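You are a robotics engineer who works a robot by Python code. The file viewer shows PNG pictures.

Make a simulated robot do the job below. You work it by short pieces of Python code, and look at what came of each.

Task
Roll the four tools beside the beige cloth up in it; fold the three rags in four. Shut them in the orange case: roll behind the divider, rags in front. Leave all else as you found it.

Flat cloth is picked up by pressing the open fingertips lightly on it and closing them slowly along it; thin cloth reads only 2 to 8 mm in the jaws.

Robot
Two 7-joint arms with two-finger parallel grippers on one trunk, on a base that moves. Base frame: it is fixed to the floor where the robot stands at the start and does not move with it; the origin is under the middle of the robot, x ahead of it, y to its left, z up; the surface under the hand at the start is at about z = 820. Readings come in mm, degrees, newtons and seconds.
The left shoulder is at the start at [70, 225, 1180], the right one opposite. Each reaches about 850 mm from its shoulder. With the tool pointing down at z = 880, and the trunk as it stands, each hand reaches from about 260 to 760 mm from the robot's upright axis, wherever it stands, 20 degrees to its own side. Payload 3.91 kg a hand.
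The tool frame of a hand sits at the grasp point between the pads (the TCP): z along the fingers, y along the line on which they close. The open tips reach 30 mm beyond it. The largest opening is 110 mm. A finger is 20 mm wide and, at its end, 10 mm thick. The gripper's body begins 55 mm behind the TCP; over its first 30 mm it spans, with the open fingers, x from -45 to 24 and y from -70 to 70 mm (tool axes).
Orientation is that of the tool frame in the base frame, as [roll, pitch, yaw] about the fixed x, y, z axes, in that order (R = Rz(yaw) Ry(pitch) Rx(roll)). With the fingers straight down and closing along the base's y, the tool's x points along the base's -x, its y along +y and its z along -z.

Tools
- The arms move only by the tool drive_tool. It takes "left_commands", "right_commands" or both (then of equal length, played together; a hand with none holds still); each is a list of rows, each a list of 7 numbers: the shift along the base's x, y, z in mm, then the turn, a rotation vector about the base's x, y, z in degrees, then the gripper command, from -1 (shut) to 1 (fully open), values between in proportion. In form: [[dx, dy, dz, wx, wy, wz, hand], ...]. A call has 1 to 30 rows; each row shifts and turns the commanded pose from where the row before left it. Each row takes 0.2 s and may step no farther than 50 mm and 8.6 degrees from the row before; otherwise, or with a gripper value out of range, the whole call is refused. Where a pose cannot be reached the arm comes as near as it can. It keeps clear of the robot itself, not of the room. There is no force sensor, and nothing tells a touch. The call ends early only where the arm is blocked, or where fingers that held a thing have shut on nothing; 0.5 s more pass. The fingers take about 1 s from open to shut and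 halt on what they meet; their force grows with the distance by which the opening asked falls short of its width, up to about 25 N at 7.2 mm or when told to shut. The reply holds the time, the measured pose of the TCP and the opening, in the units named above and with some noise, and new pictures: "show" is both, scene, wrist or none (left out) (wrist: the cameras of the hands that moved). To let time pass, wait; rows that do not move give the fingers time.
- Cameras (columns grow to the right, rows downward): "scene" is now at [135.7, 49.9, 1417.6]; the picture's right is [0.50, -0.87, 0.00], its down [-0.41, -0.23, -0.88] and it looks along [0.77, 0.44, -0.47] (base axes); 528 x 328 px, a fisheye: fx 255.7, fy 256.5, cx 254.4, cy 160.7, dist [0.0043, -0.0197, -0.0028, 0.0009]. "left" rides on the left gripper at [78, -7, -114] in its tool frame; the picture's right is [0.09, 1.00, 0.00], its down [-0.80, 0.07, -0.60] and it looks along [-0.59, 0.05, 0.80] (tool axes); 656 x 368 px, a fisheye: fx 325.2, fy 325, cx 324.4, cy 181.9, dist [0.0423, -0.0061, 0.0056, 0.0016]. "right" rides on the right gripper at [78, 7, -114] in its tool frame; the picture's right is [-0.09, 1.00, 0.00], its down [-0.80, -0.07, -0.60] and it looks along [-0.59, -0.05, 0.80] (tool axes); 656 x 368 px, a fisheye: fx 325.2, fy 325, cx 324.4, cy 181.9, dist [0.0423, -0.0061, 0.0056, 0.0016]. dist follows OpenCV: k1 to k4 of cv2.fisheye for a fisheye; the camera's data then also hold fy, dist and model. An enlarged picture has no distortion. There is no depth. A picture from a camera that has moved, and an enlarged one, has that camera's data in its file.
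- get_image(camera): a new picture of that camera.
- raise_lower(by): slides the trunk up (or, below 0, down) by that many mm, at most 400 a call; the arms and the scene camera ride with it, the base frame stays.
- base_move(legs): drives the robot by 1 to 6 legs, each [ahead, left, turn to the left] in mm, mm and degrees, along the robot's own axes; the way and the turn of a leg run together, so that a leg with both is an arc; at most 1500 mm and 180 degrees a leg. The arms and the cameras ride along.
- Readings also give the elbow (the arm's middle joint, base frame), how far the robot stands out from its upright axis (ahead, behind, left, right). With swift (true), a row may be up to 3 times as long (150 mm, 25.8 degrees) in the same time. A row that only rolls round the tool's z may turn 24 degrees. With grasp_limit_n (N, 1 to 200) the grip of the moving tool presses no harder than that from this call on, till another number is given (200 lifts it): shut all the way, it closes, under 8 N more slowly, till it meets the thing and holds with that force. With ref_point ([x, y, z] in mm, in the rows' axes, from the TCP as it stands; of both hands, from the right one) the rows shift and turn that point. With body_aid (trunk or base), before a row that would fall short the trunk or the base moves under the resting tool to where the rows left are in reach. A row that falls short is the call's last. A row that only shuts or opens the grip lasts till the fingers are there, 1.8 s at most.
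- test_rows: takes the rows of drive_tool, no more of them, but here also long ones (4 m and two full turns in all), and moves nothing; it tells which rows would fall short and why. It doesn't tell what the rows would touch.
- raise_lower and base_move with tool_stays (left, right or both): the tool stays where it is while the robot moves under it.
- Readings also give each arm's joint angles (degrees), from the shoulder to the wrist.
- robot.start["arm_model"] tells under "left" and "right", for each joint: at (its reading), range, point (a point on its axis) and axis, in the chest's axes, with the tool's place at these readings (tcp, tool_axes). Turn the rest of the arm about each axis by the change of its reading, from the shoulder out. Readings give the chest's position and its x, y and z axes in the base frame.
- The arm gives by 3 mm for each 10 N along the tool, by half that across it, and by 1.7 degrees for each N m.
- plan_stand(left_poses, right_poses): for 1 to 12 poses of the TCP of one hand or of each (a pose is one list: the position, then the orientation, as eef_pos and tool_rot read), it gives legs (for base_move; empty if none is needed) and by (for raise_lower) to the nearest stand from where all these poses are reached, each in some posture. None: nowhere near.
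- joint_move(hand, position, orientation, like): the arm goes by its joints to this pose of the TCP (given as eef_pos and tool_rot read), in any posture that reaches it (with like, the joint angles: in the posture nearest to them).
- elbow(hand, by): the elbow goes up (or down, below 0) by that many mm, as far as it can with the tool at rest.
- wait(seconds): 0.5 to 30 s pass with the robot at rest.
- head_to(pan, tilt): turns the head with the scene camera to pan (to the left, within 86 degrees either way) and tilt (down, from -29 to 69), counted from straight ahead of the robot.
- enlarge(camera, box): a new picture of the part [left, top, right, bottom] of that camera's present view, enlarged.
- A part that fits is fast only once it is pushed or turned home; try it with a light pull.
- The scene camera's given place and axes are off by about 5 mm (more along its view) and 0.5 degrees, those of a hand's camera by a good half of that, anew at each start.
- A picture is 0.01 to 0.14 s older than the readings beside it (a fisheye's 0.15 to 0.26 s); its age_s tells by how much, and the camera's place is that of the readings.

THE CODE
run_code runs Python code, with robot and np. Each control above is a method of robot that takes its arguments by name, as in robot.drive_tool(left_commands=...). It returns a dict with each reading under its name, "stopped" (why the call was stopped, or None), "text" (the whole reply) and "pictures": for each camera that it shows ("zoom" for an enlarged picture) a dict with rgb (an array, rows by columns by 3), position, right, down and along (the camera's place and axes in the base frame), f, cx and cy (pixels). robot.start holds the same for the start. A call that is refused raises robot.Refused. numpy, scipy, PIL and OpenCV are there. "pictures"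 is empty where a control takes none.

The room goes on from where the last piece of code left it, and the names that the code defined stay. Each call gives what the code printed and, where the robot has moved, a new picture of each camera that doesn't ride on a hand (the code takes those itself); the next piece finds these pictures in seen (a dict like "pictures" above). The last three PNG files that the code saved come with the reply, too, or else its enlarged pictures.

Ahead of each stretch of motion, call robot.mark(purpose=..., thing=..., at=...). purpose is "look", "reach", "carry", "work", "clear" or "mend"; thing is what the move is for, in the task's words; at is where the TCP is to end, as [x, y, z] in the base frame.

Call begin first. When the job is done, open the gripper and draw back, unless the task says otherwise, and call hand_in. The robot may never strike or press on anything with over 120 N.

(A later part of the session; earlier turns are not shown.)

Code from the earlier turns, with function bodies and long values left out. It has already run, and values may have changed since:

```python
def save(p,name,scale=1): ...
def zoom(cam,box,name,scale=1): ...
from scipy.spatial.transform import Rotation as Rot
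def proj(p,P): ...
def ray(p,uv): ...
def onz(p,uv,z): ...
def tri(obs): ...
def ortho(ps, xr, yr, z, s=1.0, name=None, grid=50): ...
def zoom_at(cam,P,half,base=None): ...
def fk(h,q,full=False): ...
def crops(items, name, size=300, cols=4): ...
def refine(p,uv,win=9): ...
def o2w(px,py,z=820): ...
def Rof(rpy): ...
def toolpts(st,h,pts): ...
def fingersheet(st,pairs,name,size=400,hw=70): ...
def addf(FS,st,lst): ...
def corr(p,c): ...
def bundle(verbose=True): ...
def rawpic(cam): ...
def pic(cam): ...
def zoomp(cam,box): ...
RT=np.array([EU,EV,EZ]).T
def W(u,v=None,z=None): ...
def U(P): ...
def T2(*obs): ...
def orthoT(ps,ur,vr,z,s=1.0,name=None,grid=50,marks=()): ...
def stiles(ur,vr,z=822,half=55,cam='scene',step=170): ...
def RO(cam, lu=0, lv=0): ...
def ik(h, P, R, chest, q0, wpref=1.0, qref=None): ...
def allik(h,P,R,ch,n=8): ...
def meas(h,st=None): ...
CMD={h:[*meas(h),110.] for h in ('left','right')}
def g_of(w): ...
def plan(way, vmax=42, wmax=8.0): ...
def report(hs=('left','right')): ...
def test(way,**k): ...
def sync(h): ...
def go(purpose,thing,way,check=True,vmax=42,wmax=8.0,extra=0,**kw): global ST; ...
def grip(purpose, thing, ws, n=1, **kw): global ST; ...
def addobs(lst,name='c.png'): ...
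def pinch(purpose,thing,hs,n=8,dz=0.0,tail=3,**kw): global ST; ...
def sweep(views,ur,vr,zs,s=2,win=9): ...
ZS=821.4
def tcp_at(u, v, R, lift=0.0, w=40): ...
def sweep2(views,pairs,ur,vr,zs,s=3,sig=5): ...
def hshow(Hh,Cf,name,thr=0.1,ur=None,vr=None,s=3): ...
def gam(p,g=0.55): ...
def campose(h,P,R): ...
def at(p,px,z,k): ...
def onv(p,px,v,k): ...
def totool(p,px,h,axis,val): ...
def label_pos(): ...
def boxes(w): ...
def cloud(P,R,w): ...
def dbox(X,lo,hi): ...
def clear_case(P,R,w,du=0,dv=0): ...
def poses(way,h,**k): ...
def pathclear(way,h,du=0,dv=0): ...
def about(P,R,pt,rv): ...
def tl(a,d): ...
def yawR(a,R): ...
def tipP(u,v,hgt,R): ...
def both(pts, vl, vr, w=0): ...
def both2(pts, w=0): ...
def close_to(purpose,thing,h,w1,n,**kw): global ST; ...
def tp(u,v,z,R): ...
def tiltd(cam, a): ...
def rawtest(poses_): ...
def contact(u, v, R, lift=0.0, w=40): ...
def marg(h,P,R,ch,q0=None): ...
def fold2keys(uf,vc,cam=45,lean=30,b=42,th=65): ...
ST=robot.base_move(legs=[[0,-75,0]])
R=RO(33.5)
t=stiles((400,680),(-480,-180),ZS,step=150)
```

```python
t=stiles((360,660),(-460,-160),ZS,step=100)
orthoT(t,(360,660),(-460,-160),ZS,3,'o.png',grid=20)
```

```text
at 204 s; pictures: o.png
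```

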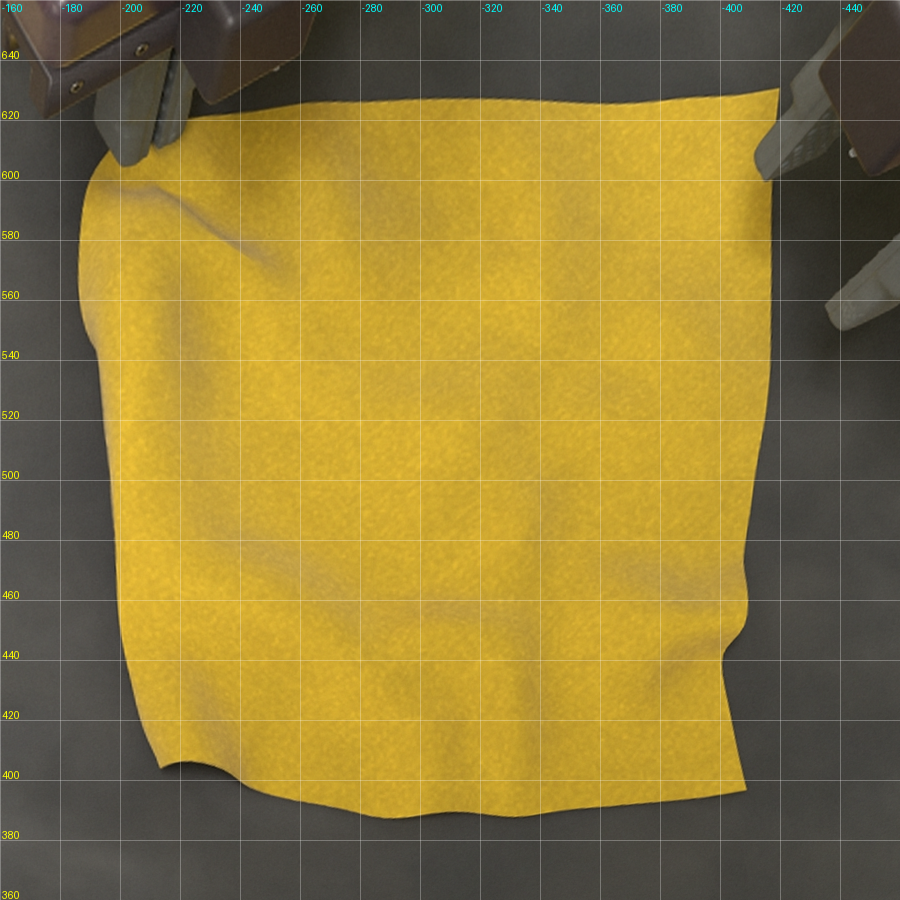

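```python
R=RO(-44)
go("reach","yellow rag",{'right':[((606,-402,878),R,40,30),((612,-401.3,860),R,40,18),((612,-401.3,849.3),R,40,9)],'left':[((612,-209,861),RO(38),0),((612,-212,860),RO(42),0),((612,-214,860),RO(44),0)]},extra=1)
pinch("reach","yellow rag",['right'],n=9,dz=0.5)
def pair(c,ang,z,d=186,lean=(0,0),w=0,sp=None,camoff=45):
    # c centre (u,v), ang: direction the held edge faces (0=far), z height of tips above cloth; returns left,right keys
    a=np.radians(ang); e=np.array([-np.sin(a),np.cos(a)]); out=[]
    for s,ln in ((1,lean[0]),(-1,lean[1])):
        p=np.array(c)+s*e*d/2; ln=ln if np.ndim(ln) else (0,ln)
        R=RO(ang+s*camoff,*ln); out.append((tipP(p[0],p[1],z,R),R,w,sp))
    return out
def pway(keys): return {'left':[k[0] for k in keys],'right':[k[1] for k in keys]}
way=pway([pair((606,-305),-6,50,sp=28),pair((580,-285),-45,150,lean=(-8,0)),pair((566,-262),-90,240,lean=(-15,0))])
test(way)
ch=(138.5,-148.7,1239,0)
for h in way: print([marg(h,k[0],k[1],ch) for k in way[h]])
```

```text
5 rows: every row is in reach
right: at [ 611.5 -400.1  851.4] err [-0.5  1.2  2.1] roterr [ 0.1  0.  -0. ] width 39.9 q [98, 45, -125, 96, -60, 2, 4] elbow [ 427. -572. 1259.]
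left: at [ 611.4 -213.6  860.1] err [-0.6  0.4  0.1] roterr [-0.1  0.1  0. ] width 2.3 q [92, -6, -116, 70, -65, 10, 32] elbow [ 499.   31. 1238.]
t 206.1 chest z 1239.4 stopped: None
right: at [ 612.8 -400.2  851.5] err [0.8 1.1 1.7] roterr [0.4 0.  0.2] width 2.7 q [98, 45, -125, 96, -60, 3, 4] elbow [ 427. -572. 1259.]
t 210.5 chest z 1239.3 stopped: None
13 rows: every row is in reach
['ok(18@2)', 'ok(23@5)', 'ok(22@2)']
['ok(16@5)', 'ok(12@5)', 'ok(12@4)']
at 211 s; pictures: scene
```

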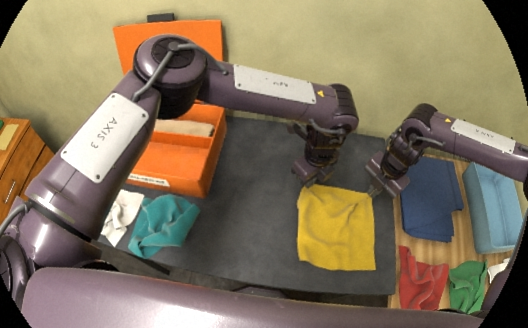

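```python
go("work","yellow rag",way)
save(zoom_at('scene',W(566,-262,940),75),'z.png',1.5)
save(pic('left'),'l.png',1); save(pic('right'),'r.png',1)
```

```text
13 rows: every row is in reach
left: at [ 659.3 -253.4 1090.6] err [0.3 0.8 0.2] roterr [-0.2  0.2  0.1] width 2.3 q [121, -2, -116, 73, -55, 40, -50] elbow [ 465.   51. 1384.]
right: at [ 473.5 -260.6 1091.4] err [0.5 1.4 0. ] roterr [-0.1 -0.   0.1] width 2.7 q [136, 36, -111, 132, -71, 32, 139] elbow [ 383. -535. 1416.]
t 214.2 chest z 1238.2 stopped: None
at 215 s; pictures: scene, z.png, l.png, r.png
```

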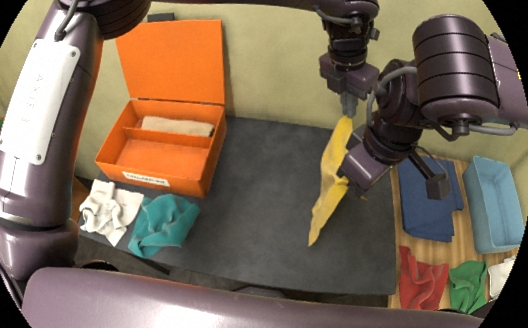

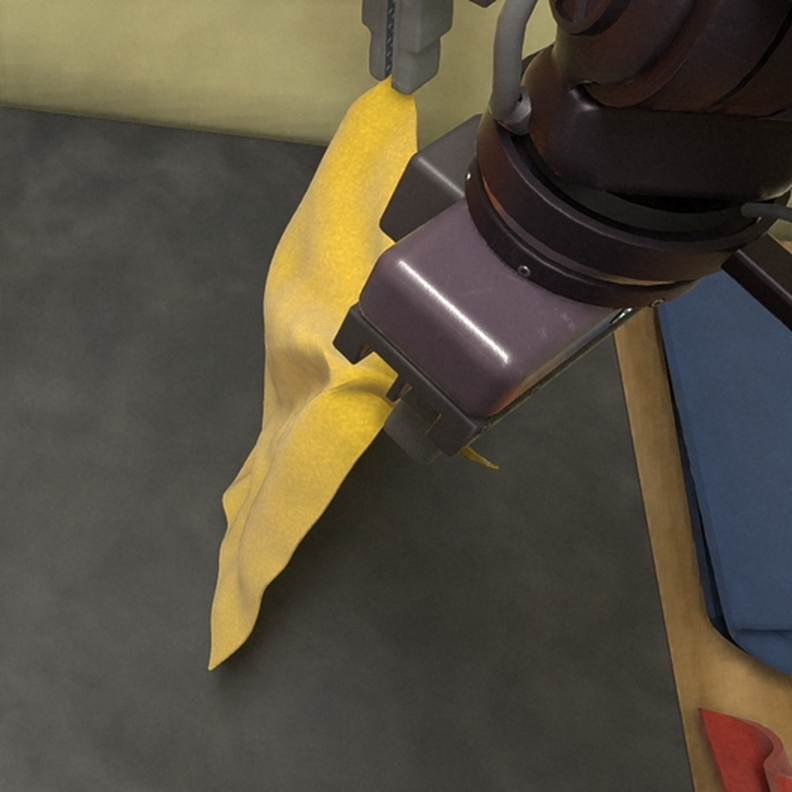

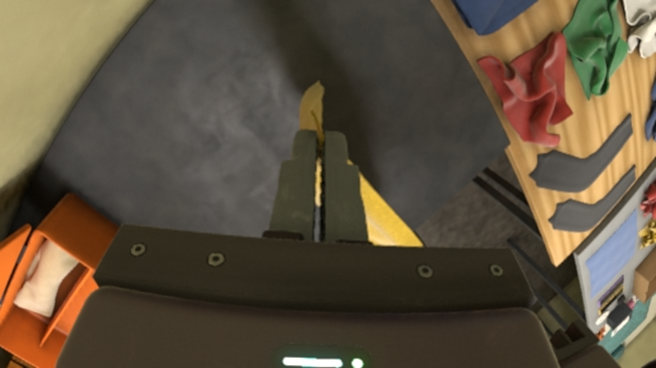

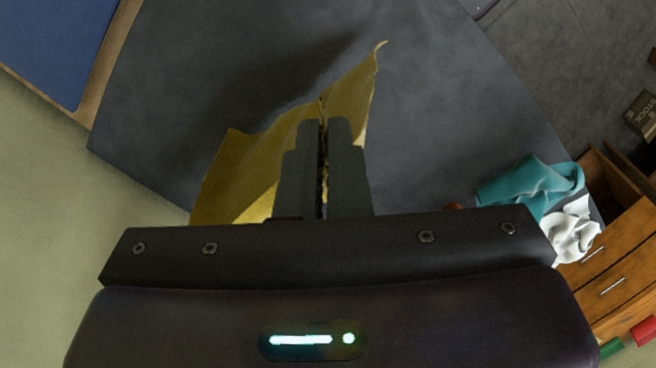

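```python
zs=zoom_at('scene',W(566,-262,940),75); pr=pic('right')
save(zs,'z.png',1.5); save(gam(pr,0.6),'r.png',2)
try: print(U(tri([zs,pr],[(210/1.5,669/1.5),(386,41)])[0]))
except Exception as e: print(e)
```

```text
tri() takes 1 positional argument but 2 were given
at 217 s; pictures: z.png, r.png
```

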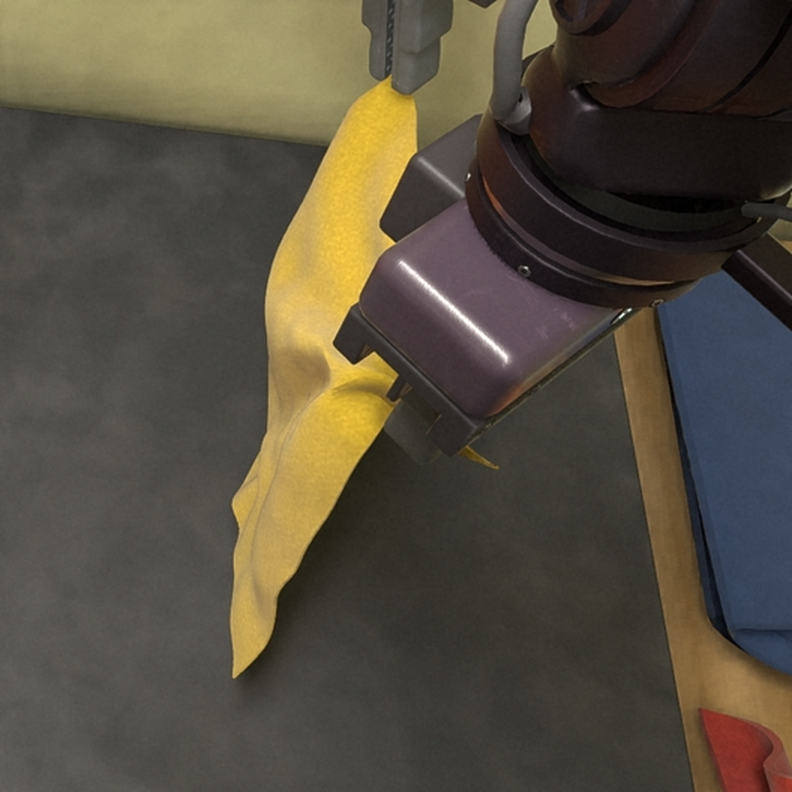

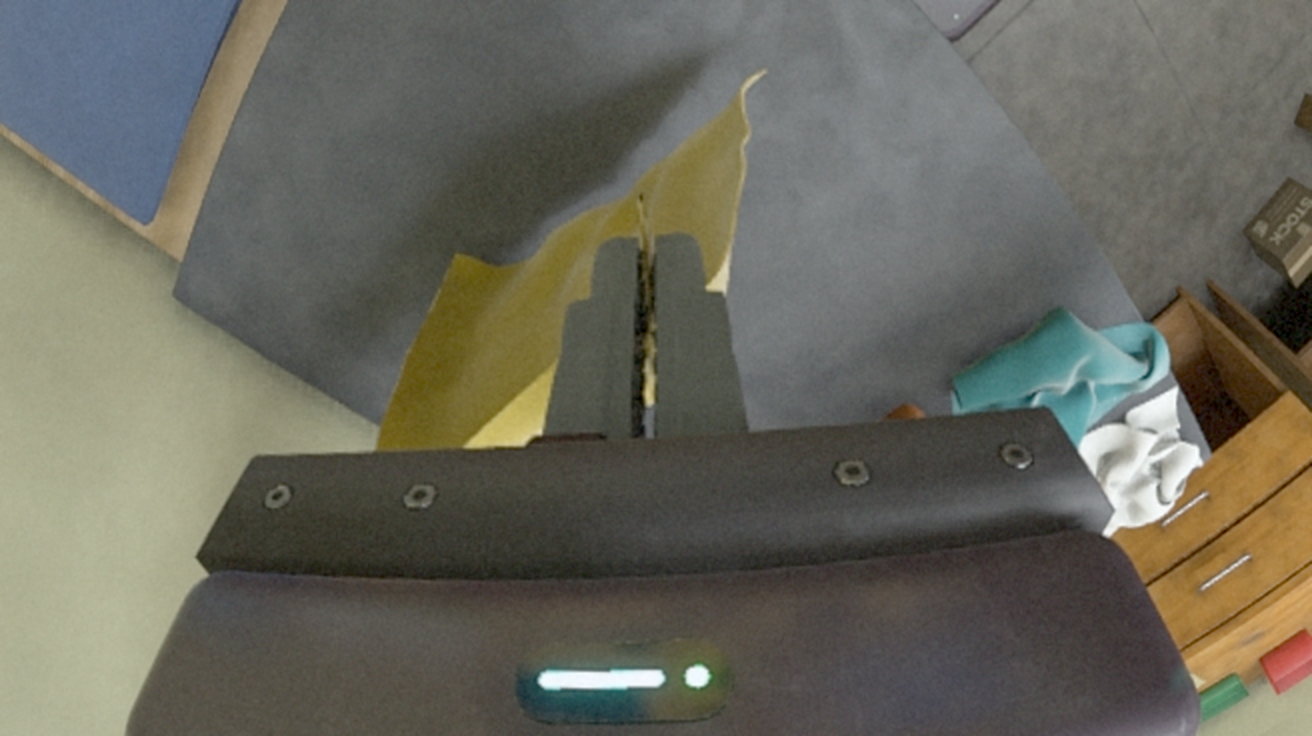

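```python
X,e=tri([(zs,(234/1.5,679/1.5)),(pr,(766/2,70/2))]); print(U(X),e)
print(U(onz(pr,(456/2,254/2),U(X)[2])))
X,e=tri([(zs,(498/1.5,467/1.5)),(pr,(641/2,195/2))]); print(U(X),e)
```

```text
[ 423.81641609 -229.38837253  876.2       ] [0.1, 0.1]
[ 611.57154088 -292.94845824  876.2       ]
[ 453.78279537 -280.3800004  1078.7       ] [0.2, 0.2]
at 217 s; pictures: none, as the robot has not moved
```

```python
way=pway([pair((566,-305),-90,218,lean=(-18,0),sp=30),pair((566,-270),-90,196,lean=(-16,0),sp=30),pair((566,-170),-90,140,lean=(-8,0),sp=32),pair((566,-55),-90,78,lean=(0,8),sp=28)])
go("work","yellow rag",way)
t=stiles((400,720),(-320,0),ZS,step=110)
orthoT(t,(400,720),(-320,0),ZS,3,'o.png',grid=20)
save(gam(pic('left'),0.7),'l.png',1.3); save(gam(pic('right'),0.7),'r.png',1.3)
```

```text
12 rows: every row is in reach
left: at [659.1 -54.4 929.8] err [0.1 0.6 0.4] roterr [0.1 0.2 0.1] width 2.3 q [109, 15, -128, 87, -59, 20, -64] elbow [ 484.  143. 1325.]
right: at [473.8 -57.8 929.7] err [0.8 1.3 0.6] roterr [-0.3 -0.1 -0. ] width 2.7 q [108, -1, -114, 108, -54, 7, 153] elbow [ 491. -349. 1324.]
t 220.2 chest z 1239.1 stopped: None
at 220 s; pictures: scene, o.png, l.png, r.png
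```

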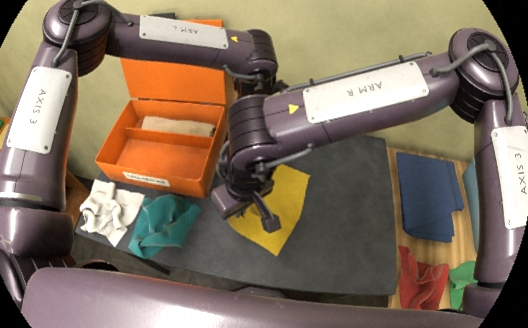

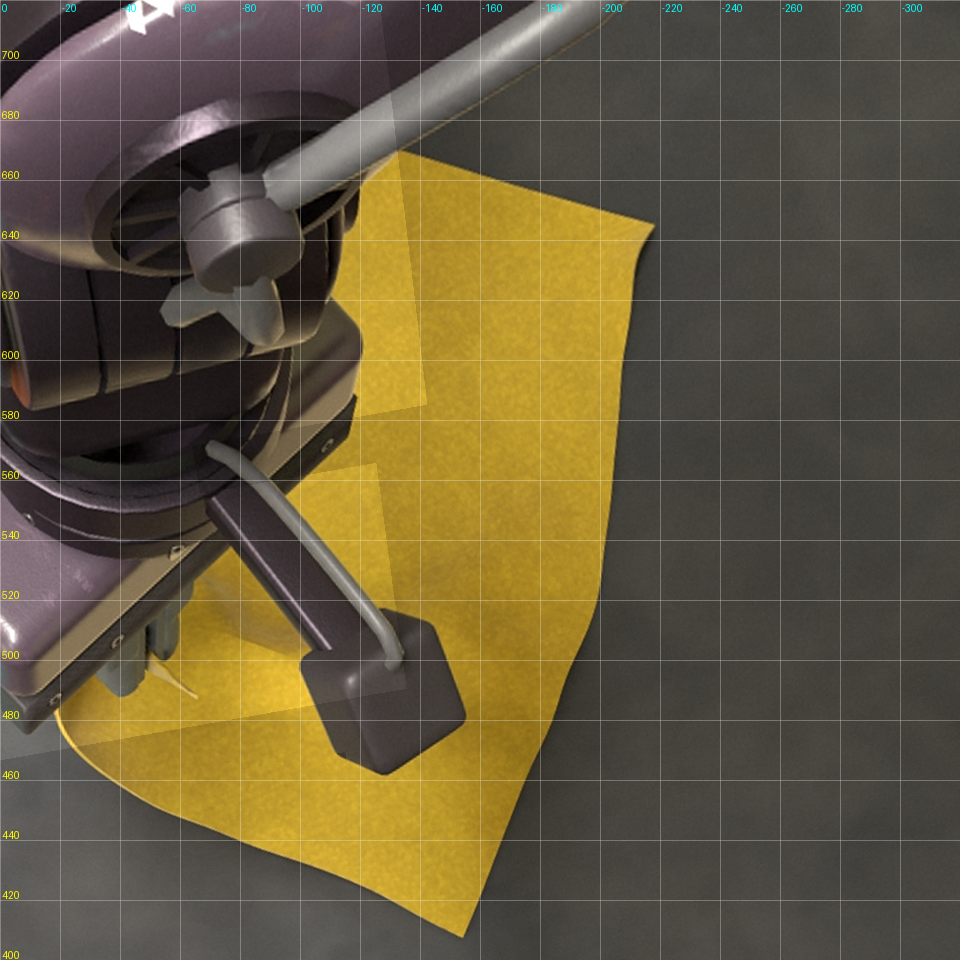

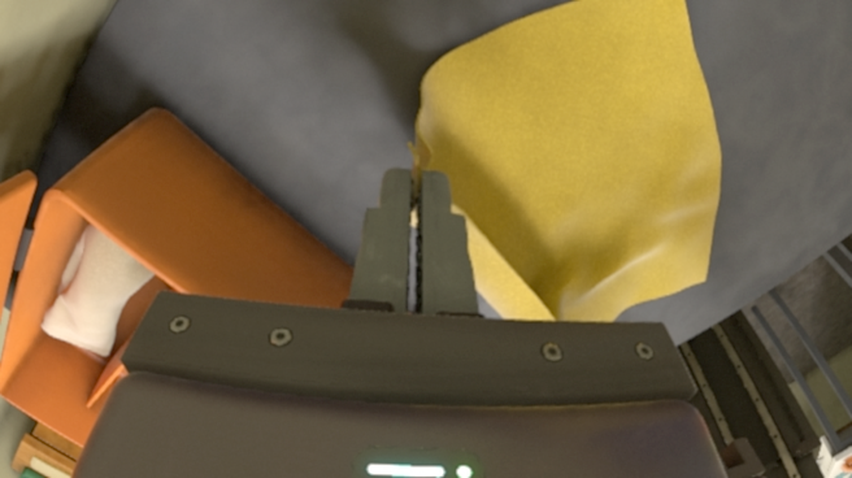

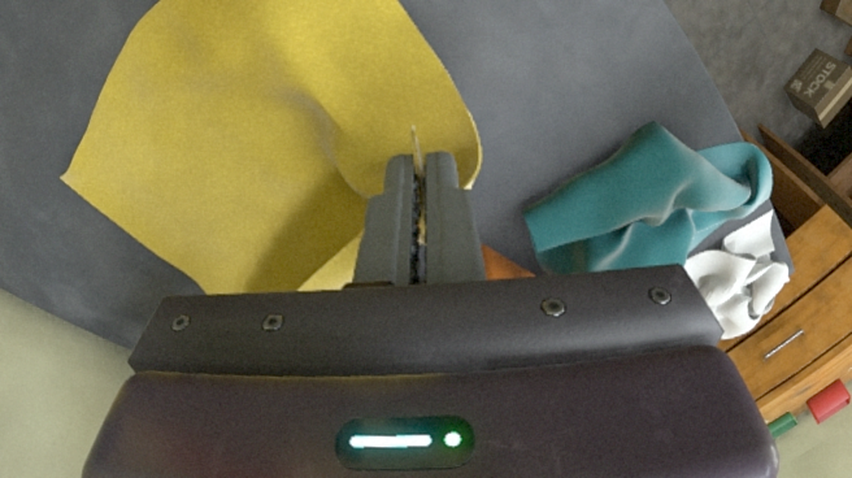

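```python
way=pway([pair((553,-100),-98,78,sp=24),pair((539,-146),-103,46,d=188,sp=22),pair((532,-168),-105,9,d=190,sp=16)])
go("work","yellow rag",way)
t=stiles((380,700),(-300,20),ZS,step=110)
orthoT(t,(380,700),(-300,20),ZS,3,'o.png',grid=20)
save(gam(pic('left'),0.7),'l.png',1.3); save(gam(pic('right'),0.7),'r.png',1.3)
```

```text
9 rows: every row is in reach
left: at [ 623.5 -192.5  860.8] err [-0.3  0.1  0.4] roterr [0.1 0.2 0.1] width 2.3 q [99, -6, -127, 74, -56, 18, -67] elbow [ 497.   29. 1271.]
right: at [ 441.5 -142.1  860.3] err [ 1.3  1.3 -0.1] roterr [-0.2  0.1  0. ] width 2.7 q [98, 5, -119, 114, -61, -4, 166] elbow [ 503. -381. 1266.]
t 223.1 chest z 1236.5 stopped: None
at 223 s; pictures: scene, o.png, l.png, r.png
```

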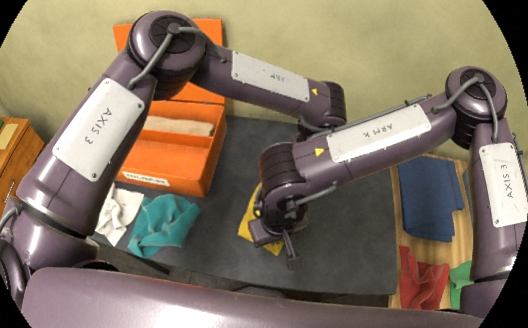

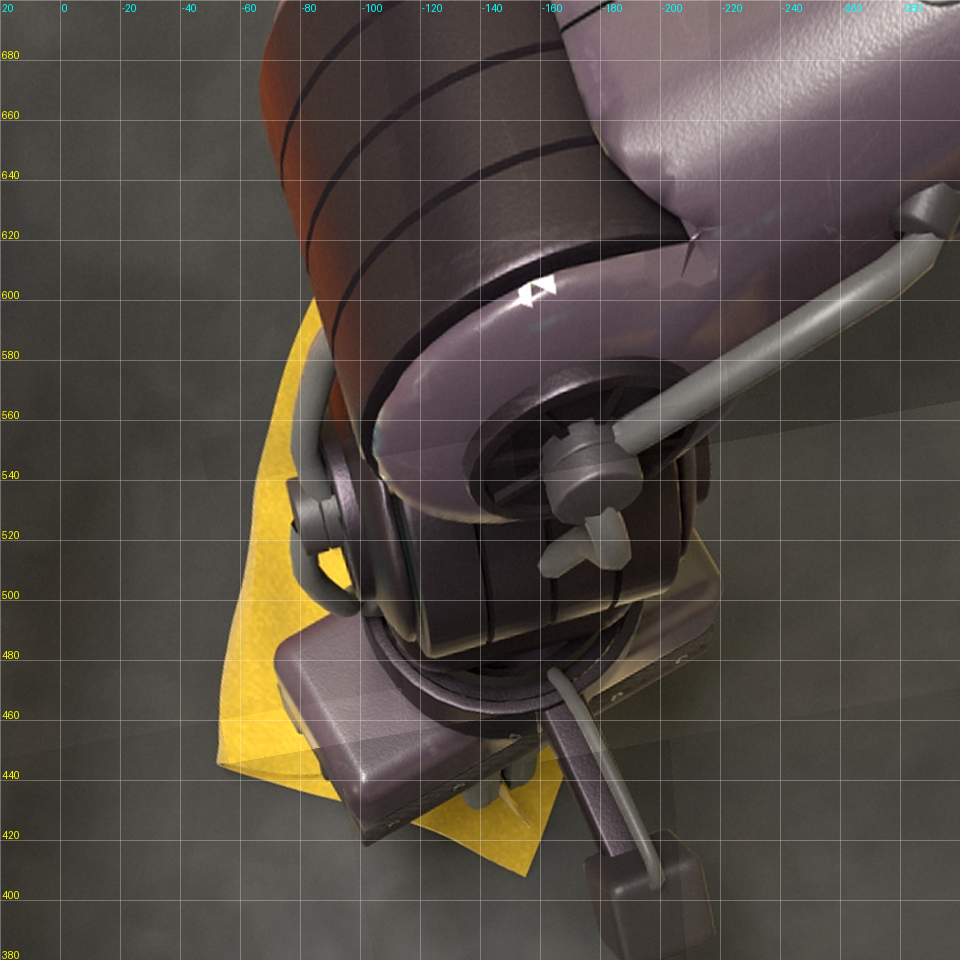

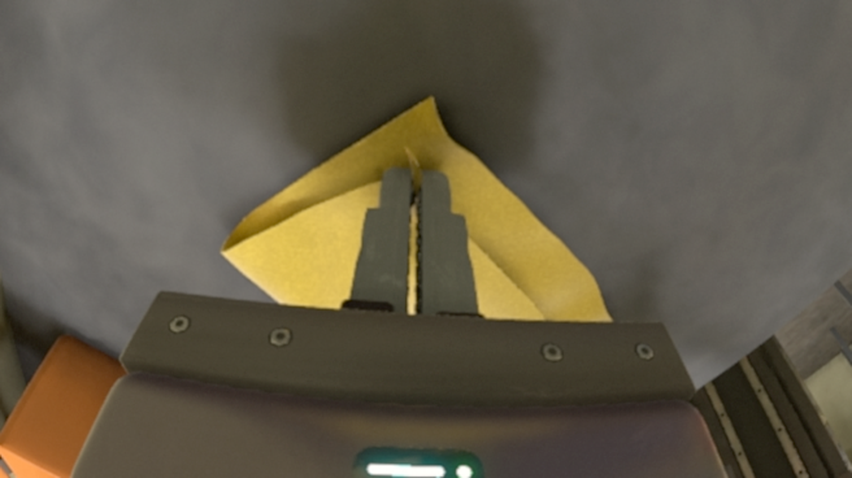

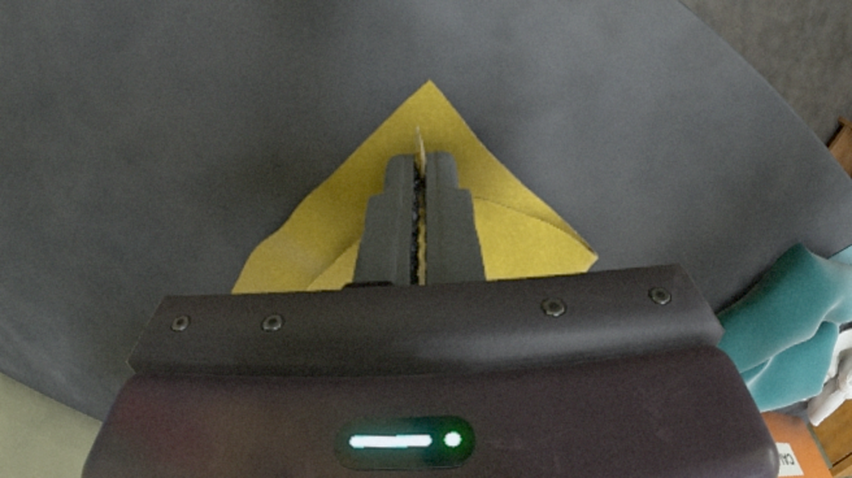

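```python
way=pway([pair((535,-156),-105,7,d=188,sp=12)])
go("work","yellow rag",way)
grip("clear","yellow rag",{'left':40,'right':40},n=4)
way={'left':[(CMD['left'][0]+[0,0,35],None,40,25),((650,-60,935),RO(10),40)],'right':[(CMD['right'][0]+[0,0,35],None,40,25),((560,-270,935),RO(-90),40)]}
go("reach","yellow rag",way)
t=stiles((380,700),(-300,20),ZS,step=110)
orthoT(t,(380,700),(-300,20),ZS,3,'o.png',grid=20)
save(gam(pic('left'),0.7),'l.png',1.3); save(gam(pic('right'),0.7),'r.png',1.3)
```

```text
2 rows: every row is in reach
left: at [ 626.  -179.6  859.1] err [0.2 0.7 0.7] roterr [0.1 0.1 0.1] width 2.3 q [100, -4, -127, 76, -55, 18, -68] elbow [ 499.   40. 1271.]
right: at [ 444.8 -129.5  858. ] err [ 0.6  2.2 -0.4] roterr [-0.2  0.1  0. ] width 2.7 q [95, 5, -116, 112, -64, -5, 165] elbow [ 503. -378. 1249.]
t 224.0 chest z 1233.8 stopped: None
left: at [ 625.9 -179.   858.1] err [ 0.1  1.4 -0.3] roterr [0.2 0.3 0.1] width 40.7 q [99, -4, -127, 75, -55, 18, -68] elbow [ 499.   39. 1271.]
right: at [ 444.5 -129.8  858.1] err [ 0.2  1.9 -0.3] roterr [-0.   0.1 -0. ] width 40.3 q [94, 5, -116, 112, -64, -5, 165] elbow [ 504. -378. 1249.]
t 230.8 chest z 1234.5 stopped: None
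11 rows: every row is in reach
left: at [649.5 -58.1 935.4] err [-0.5  1.9  0.4] roterr [-0.1  0.2  0.2] width 40.7 q [103, 20, -115, 87, -70, 13, -13] elbow [ 485.  165. 1292.]
right: at [ 560.6 -267.8  935. ] err [0.6 2.2 0. ] roterr [ 0.1 -0.2  0.1] width 40.3 q [114, 29, -126, 113, -60, 10, 80] elbow [ 455. -503. 1335.]
t 233.5 chest z 1235.3 stopped: None
at 233 s; pictures: scene, o.png, l.png, r.png
```

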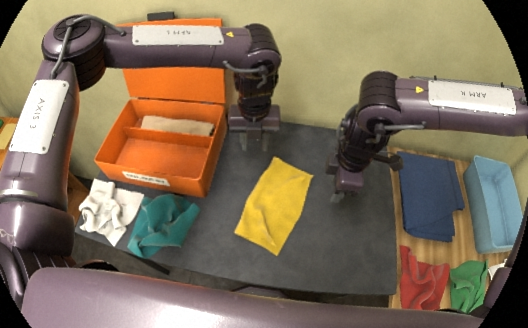

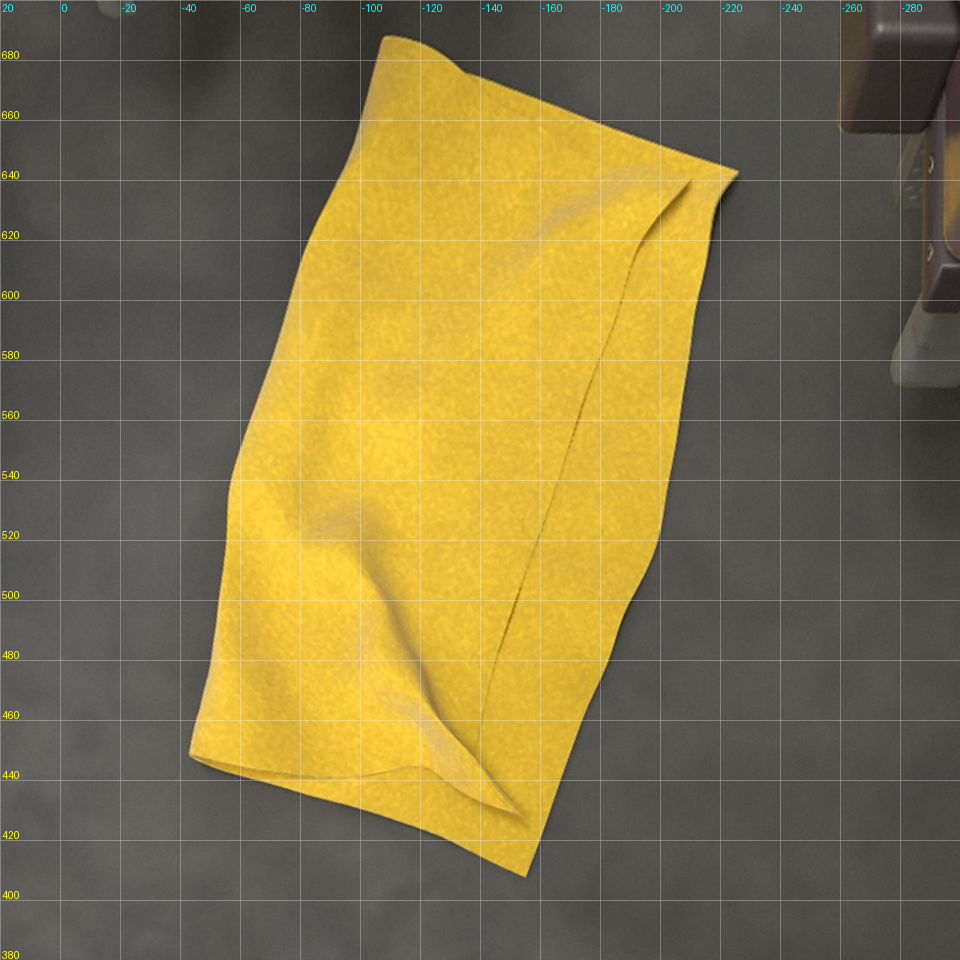

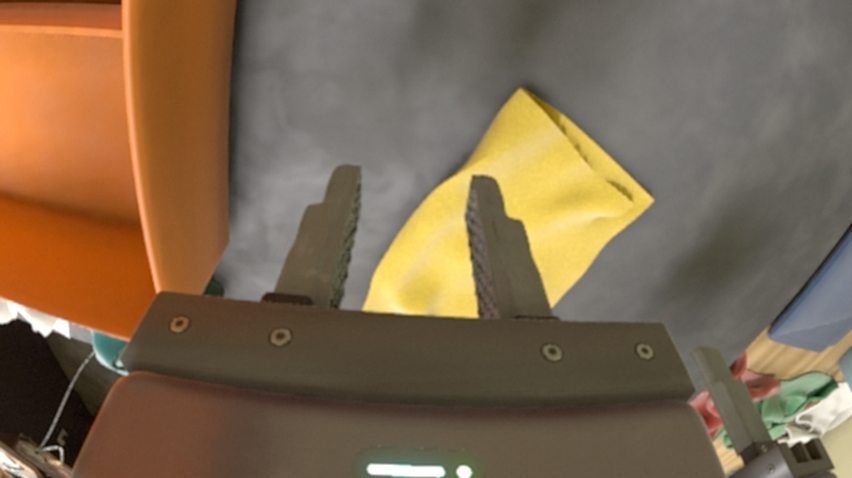

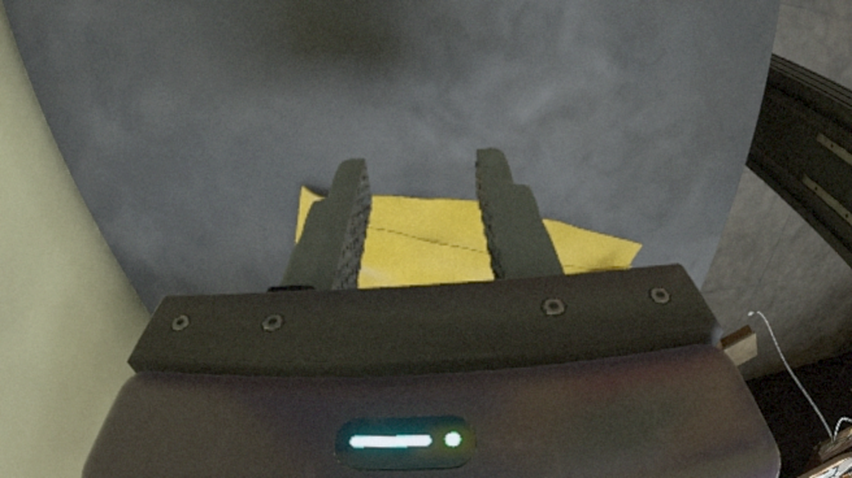

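```python
save(zoom_at('scene',W(650,-60,1010),45),'a.png',1.4); save(zoom_at('scene',W(560,-270,1010),55),'b.png',1.4)
save(gam(zoom_at('left',W(660,-165,825),85),0.9),'c.png',1.4)
```

```text
at 233 s; pictures: a.png, b.png, c.png
```

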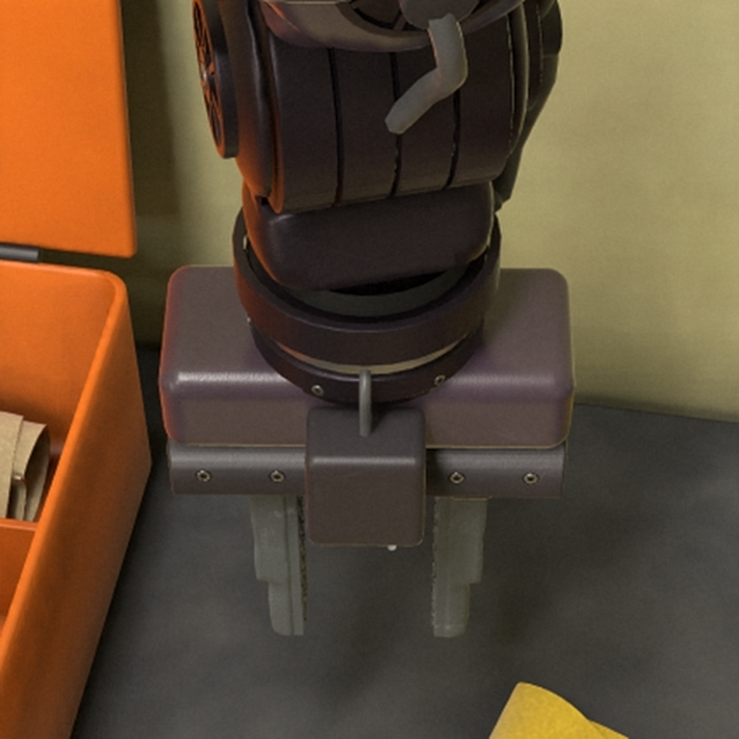

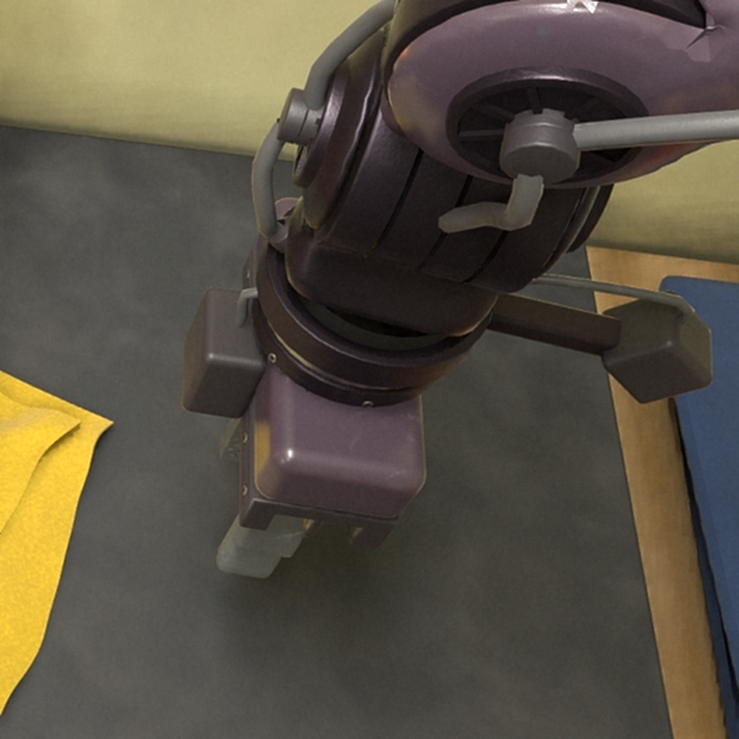

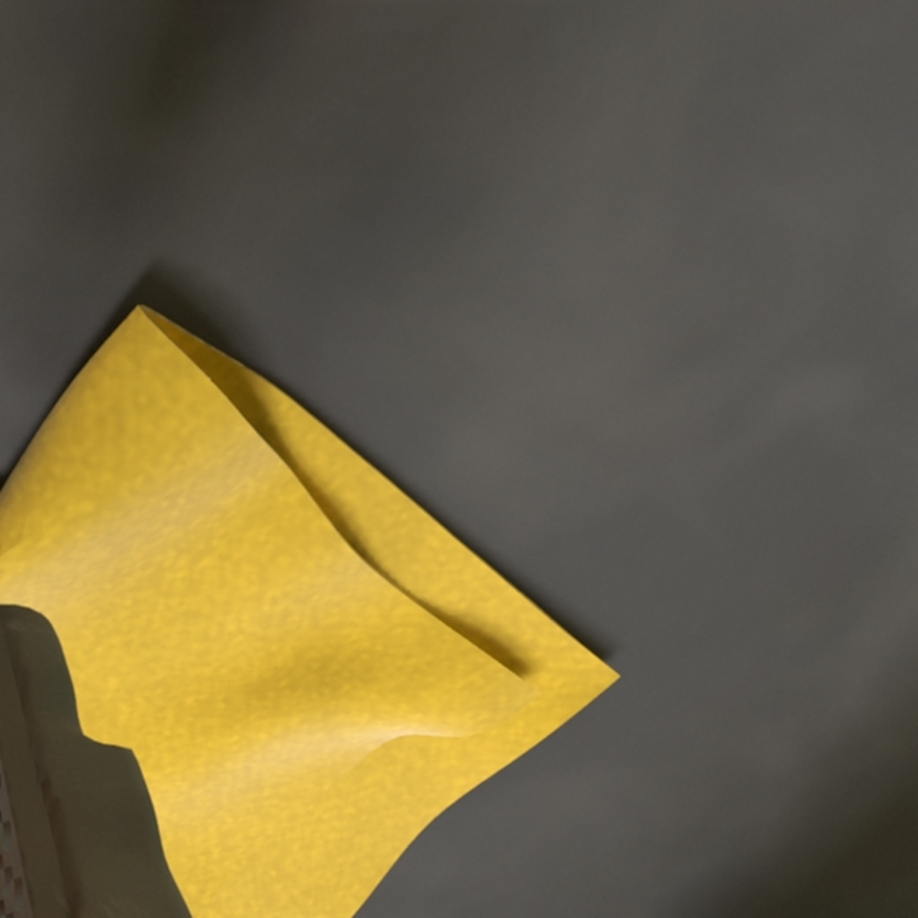

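```python
zl=zoom_at('left',W(660,-165,825),85); zs=zoom_at('scene',W(655,-165,825),32)
save(zs,'a.png',1.6)
orthoT([zl],(590,710),(-240,-85),ZS+1,6,'o.png',grid=10)
```

```text
at 233 s; pictures: a.png, o.png
```

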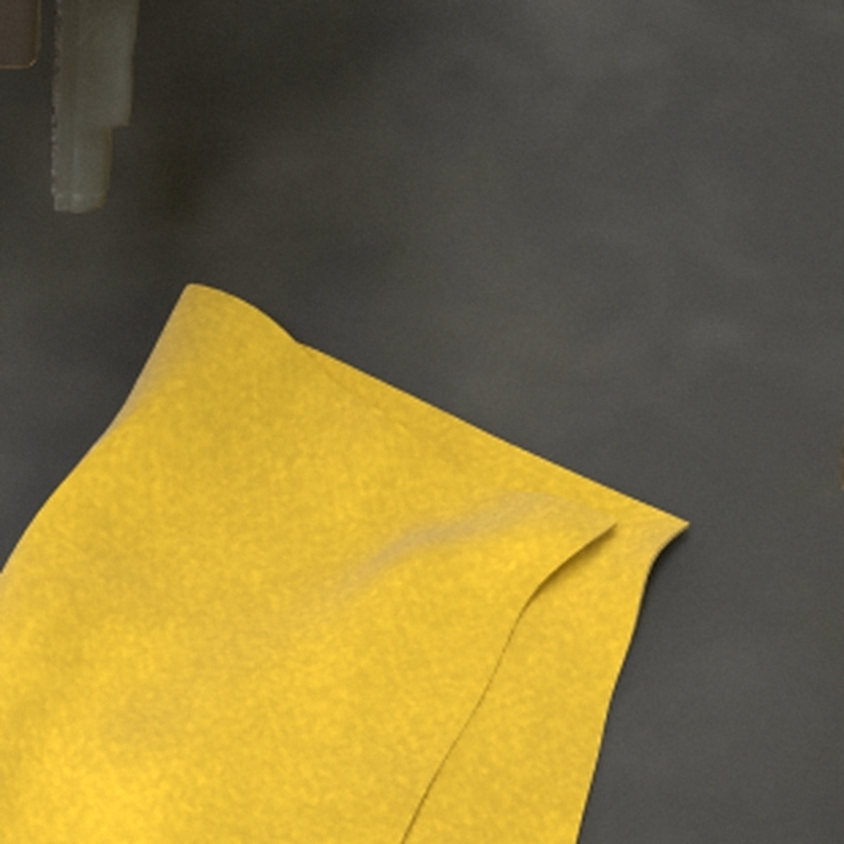

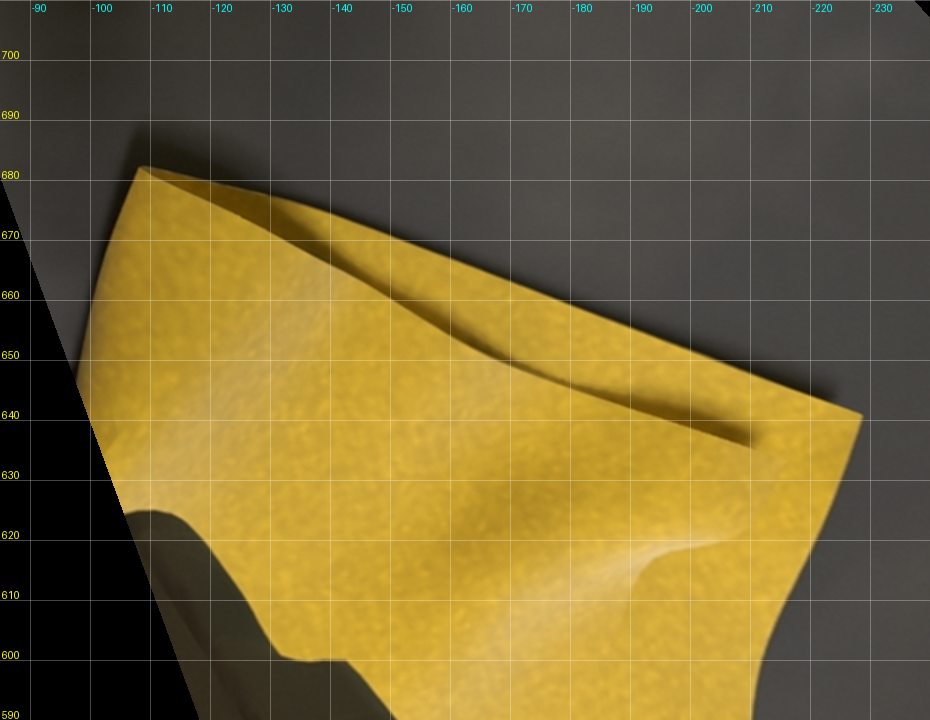

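```python
from scipy.spatial import cKDTree
def gap(a,b):
    A=cloud(np.array(a[0],float),a[1],max(a[2],3)); B=cloud(np.array(b[0],float),b[1],max(b[2],3)); return cKDTree(A).query(B)[0].min()
def waygap(way):
    print('hand gap',round(min(gap(a,b) for a,b in zip(poses(way,'left'),poses(way,'right'))),1))
ang=-20.7
for co,ln in ((45,25),(45,30),(50,25),(50,30),(55,25),(55,20)):
    A=tiltd(ang+co,ln); B=tiltd(ang-co,ln)
    a=(contact(658,-119,A),A,42); b=(contact(626,-194,B),B,42)
    print(co,ln,round(gap(a,b),1),clear_case(*a,-2,-2),marg('left',a[0],A,ch),marg('right',b[0],B,ch))
```

```text
45 25 9.4 {'front': 161.5, 'rear': 85.7, 'right': 85.7, 'left': 411.0, 'div': 97.4, 'floor': 116.9, 'lid': 83.6, 'wall': 25.6, 'table': 1.8} ok(13@3) ok(27@5)
45 30 14.2 {'front': 164.4, 'rear': 82.1, 'right': 82.1, 'left': 407.3, 'div': 93.8, 'floor': 107.7, 'lid': 74.0, 'wall': 17.3, 'table': 1.8} ok(4@3) ok(28@5)
50 25 14.9 {'front': 159.6, 'rear': 74.6, 'right': 74.6, 'left': 400.3, 'div': 95.8, 'floor': 109.9, 'lid': 73.0, 'wall': 29.5, 'table': 1.8} ok(17@3) ok(27@5)
50 30 16.1 {'front': 161.6, 'rear': 69.4, 'right': 69.4, 'left': 395.6, 'div': 91.0, 'floor': 99.8, 'lid': 67.8, 'wall': 21.5, 'table': 1.8} ok(9@3) ok(29@5)
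55 25 17.3 {'front': 158.2, 'rear': 64.9, 'right': 64.9, 'left': 390.3, 'div': 94.9, 'floor': 103.6, 'lid': 63.9, 'wall': 34.5, 'table': 1.8} ok(21@3) ok(28@5)
55 20 12.6 {'front': 157.4, 'rear': 74.5, 'right': 73.1, 'left': 396.9, 'div': 101.0, 'floor': 114.7, 'lid': 72.0, 'wall': 43.0, 'table': 1.8} ok(21@5) ok(26@5)
at 233 s; pictures: none, as the robot has not moved
```

```python
def foldkeys(P0,R0,c0,c1,bdir,th,hend=16,harc=0.88,fs=(0.12,0.3,0.5,0.7,0.88,1.0),w=0,sp=26):
    # carry the pinch point c0 (u,v) over an arc to c1, turning the tool by th about the fold axis
    C0=np.array([c0[0],c0[1],ZS+4]); loc=R0.T@(C0-P0); c0=np.array(c0,float); c1=np.array(c1,float); m=(c0+c1)/2; r=np.linalg.norm(c1-c0)/2; out=[]
    for f in fs:
        R=Rot.from_rotvec(-np.radians(th*f)*np.array([*bdir,0])).as_matrix()@R0
        c=m+(c0-m)*np.cos(np.pi*f); z=ZS+4+(hend-4)*f+harc*r*np.sin(np.pi*f)*(1-0.1*f)
        out.append((np.array([*c,z])-R@loc,R,w,sp))
    return out
A=tiltd(34,26); B=tiltd(-74,26)
cA=(651,-120.5); cB=(628.5,-193.5)
PA=contact(*cA,A,0.0); PB=contact(*cB,B,-2.0)
app={'left':[(PA+[2,14,42],A,38),(PA+[0,2,14],A,38,20),(PA,A,38,9)],'right':[(PB+[-2,-16,42],B,44),(PB+[0,-2,14],B,44,20),(PB,B,44,9)]}
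test(app); waygap(app); pathclear(app,'left',-2,-2)
bd=(0.332,0.943)
for th in (50,60,70):
    fl=foldkeys(PA,A,cA,(467,-55.5),bd,th,hend=20); fr=foldkeys(PB,B,cB,(439,-127),bd,th,hend=20)
    full={'left':app['left']+fl,'right':app['right']+fr}
    print(th); test(full); print(marg('left',*fl[-1][:2],ch),marg('right',*fr[-1][:2],ch), clear_case(fl[-1][0],fl[-1][1],30,-2,-2),clear_case(fr[-1][0],fr[-1][1],30,-2,-2)['table'])
```

```text
8 rows: every row is in reach
hand gap 13.7
{'front': 131.9, 'rear': 65.6, 'right': 64.2, 'left': 383.1, 'div': 94.0, 'floor': 102.8, 'lid': 56.2, 'wall': 37.8, 'table': 1.8}
50
20 rows: right hand would fall short: row 19, 20 (row 19: the arm would meet the robot's body; short by 15.0 mm and 3.0 degrees; another posture of the arm reaches the last pose; with body_aid the robot looks for a place from which the rows are in reach)
ok(8@4) ok(19@4) {'front': 32.1, 'rear': 265.7, 'right': 33.4, 'left': 297.5, 'div': 193.5, 'floor': 99.9, 'lid': 272.1, 'wall': 322.7, 'table': 1.5} 0.3
60
21 rows: right hand would fall short: row 19, 20, 21 (row 19: the arm would meet the robot's body; short by 18.0 mm and 4.0 degrees; another posture of the arm reaches the last pose; with body_aid the robot looks for a place from which the rows are in reach)
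ok(9@4) ok(16@6) {'front': 44.6, 'rear': 285.2, 'right': 46.1, 'left': 293.2, 'div': 209.0, 'floor': 99.0, 'lid': 291.6, 'wall': 343.0, 'table': -2.2} -3.2
70
21 rows: right hand would fall short: row 18, 19, 20, 21 (row 18: the arm would meet the robot's body; short by 12.0 mm and 3.0 degrees; another posture of the arm reaches the last pose; with body_aid the robot looks for a place from which the rows are in reach)
ok(12@4) ok(7@6) {'front': 57.3, 'rear': 303.4, 'right': 59.5, 'left': 290.3, 'div': 221.1, 'floor': 98.0, 'lid': 310.2, 'wall': 358.5, 'table': -5.1} -5.8
at 233 s; pictures: scene
```

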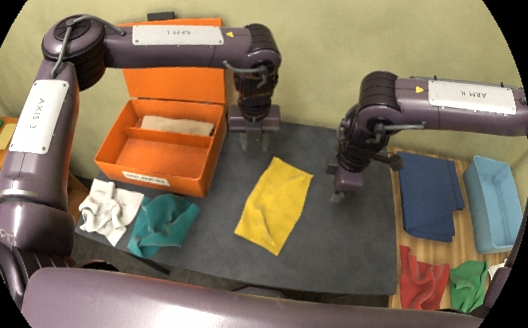

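```python
go("reach","yellow rag",app,extra=1)
save(gam(zoom_at('left',W(*cA,822),70),0.8),'l.png',1); save(gam(zoom_at('right',W(*cB,822),70),0.8),'r.png',1)
save(zoom_at('scene',W(640,-157,850),45),'z.png',1.5)
```

```text
8 rows: every row is in reach
left: at [ 654.9 -117.1  854.5] err [0.1 0.8 2. ] roterr [ 0.1 -0.2 -0.1] width 37.2 q [86, 4, -117, 50, -70, 40, -8] elbow [ 502.   82. 1207.]
right: at [ 630.7 -196.   852.6] err [1.  1.9 2.1] roterr [ 0.1  0.  -0.1] width 43.3 q [95, 25, -126, 86, -37, 24, 51] elbow [ 482. -486. 1248.]
t 235.3 chest z 1234.4 stopped: None
at 235 s; pictures: scene, l.png, r.png, z.png
```

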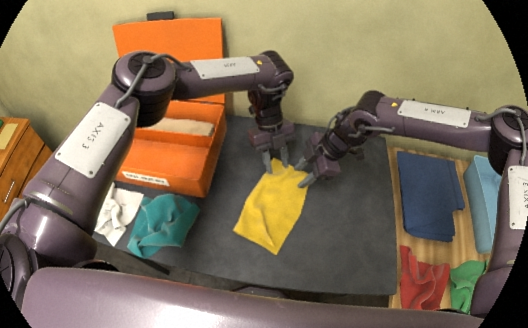

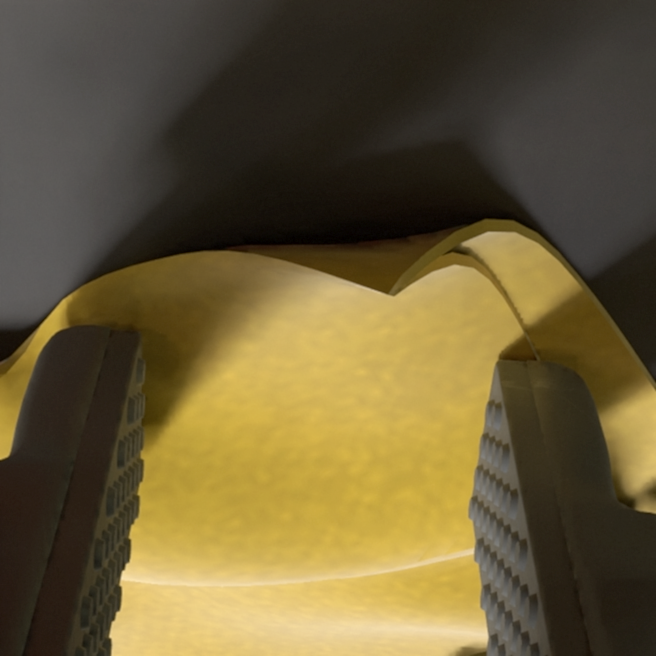

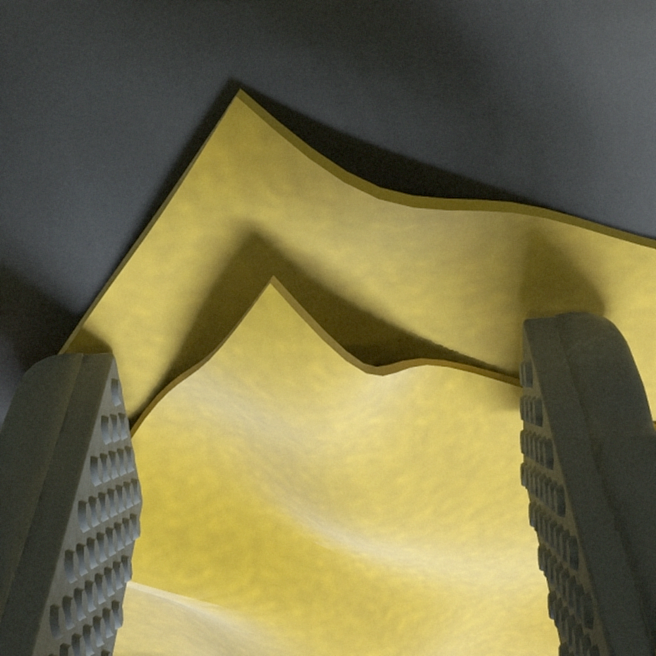

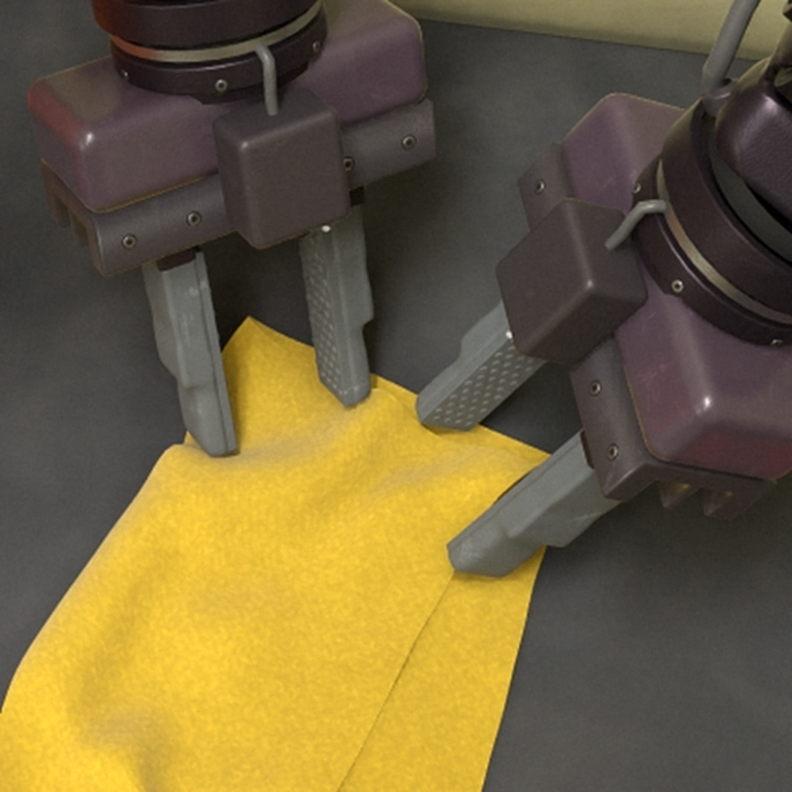

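```python
b3=np.array([*bd,0])
for s in (0,4,6,8): print(s,gap((PA-s*b3,A,3),(PB+s*b3,B,3)))
def pinch2(purpose,thing,sh,n=9,dz=0.5,**kw):
    # sh {hand: shift (table frame) spread over the closing}
    global ST
    hs=list(sh); robot.mark(purpose=purpose,thing=thing,at=[round(float(x),1) for x in W(CMD[hs[0]][0]+sh[hs[0]])])
    rows={}
    for h in hs:
        w0=CMD[h][2]; d=RT@(np.array(sh[h],float)+[0,0,dz])/n
        rows[h+'_commands']=[[*map(float,d),0,0,0,g_of(w0*(1-(i+1)/n))] for i in range(n)]+[[0,0,0,0,0,0,-1]]
    ST=robot.drive_tool(**rows,**kw)
    for h in hs: CMD[h][2]=0; CMD[h][0]=CMD[h][0]+sh[h]+np.array([0,0,dz])
    report(hs)
```

```text
0 21.299411979260334
4 13.54145255701803
6 9.808090267724195
8 6.40386352491068
at 235 s; pictures: none, as the robot has not moved
```

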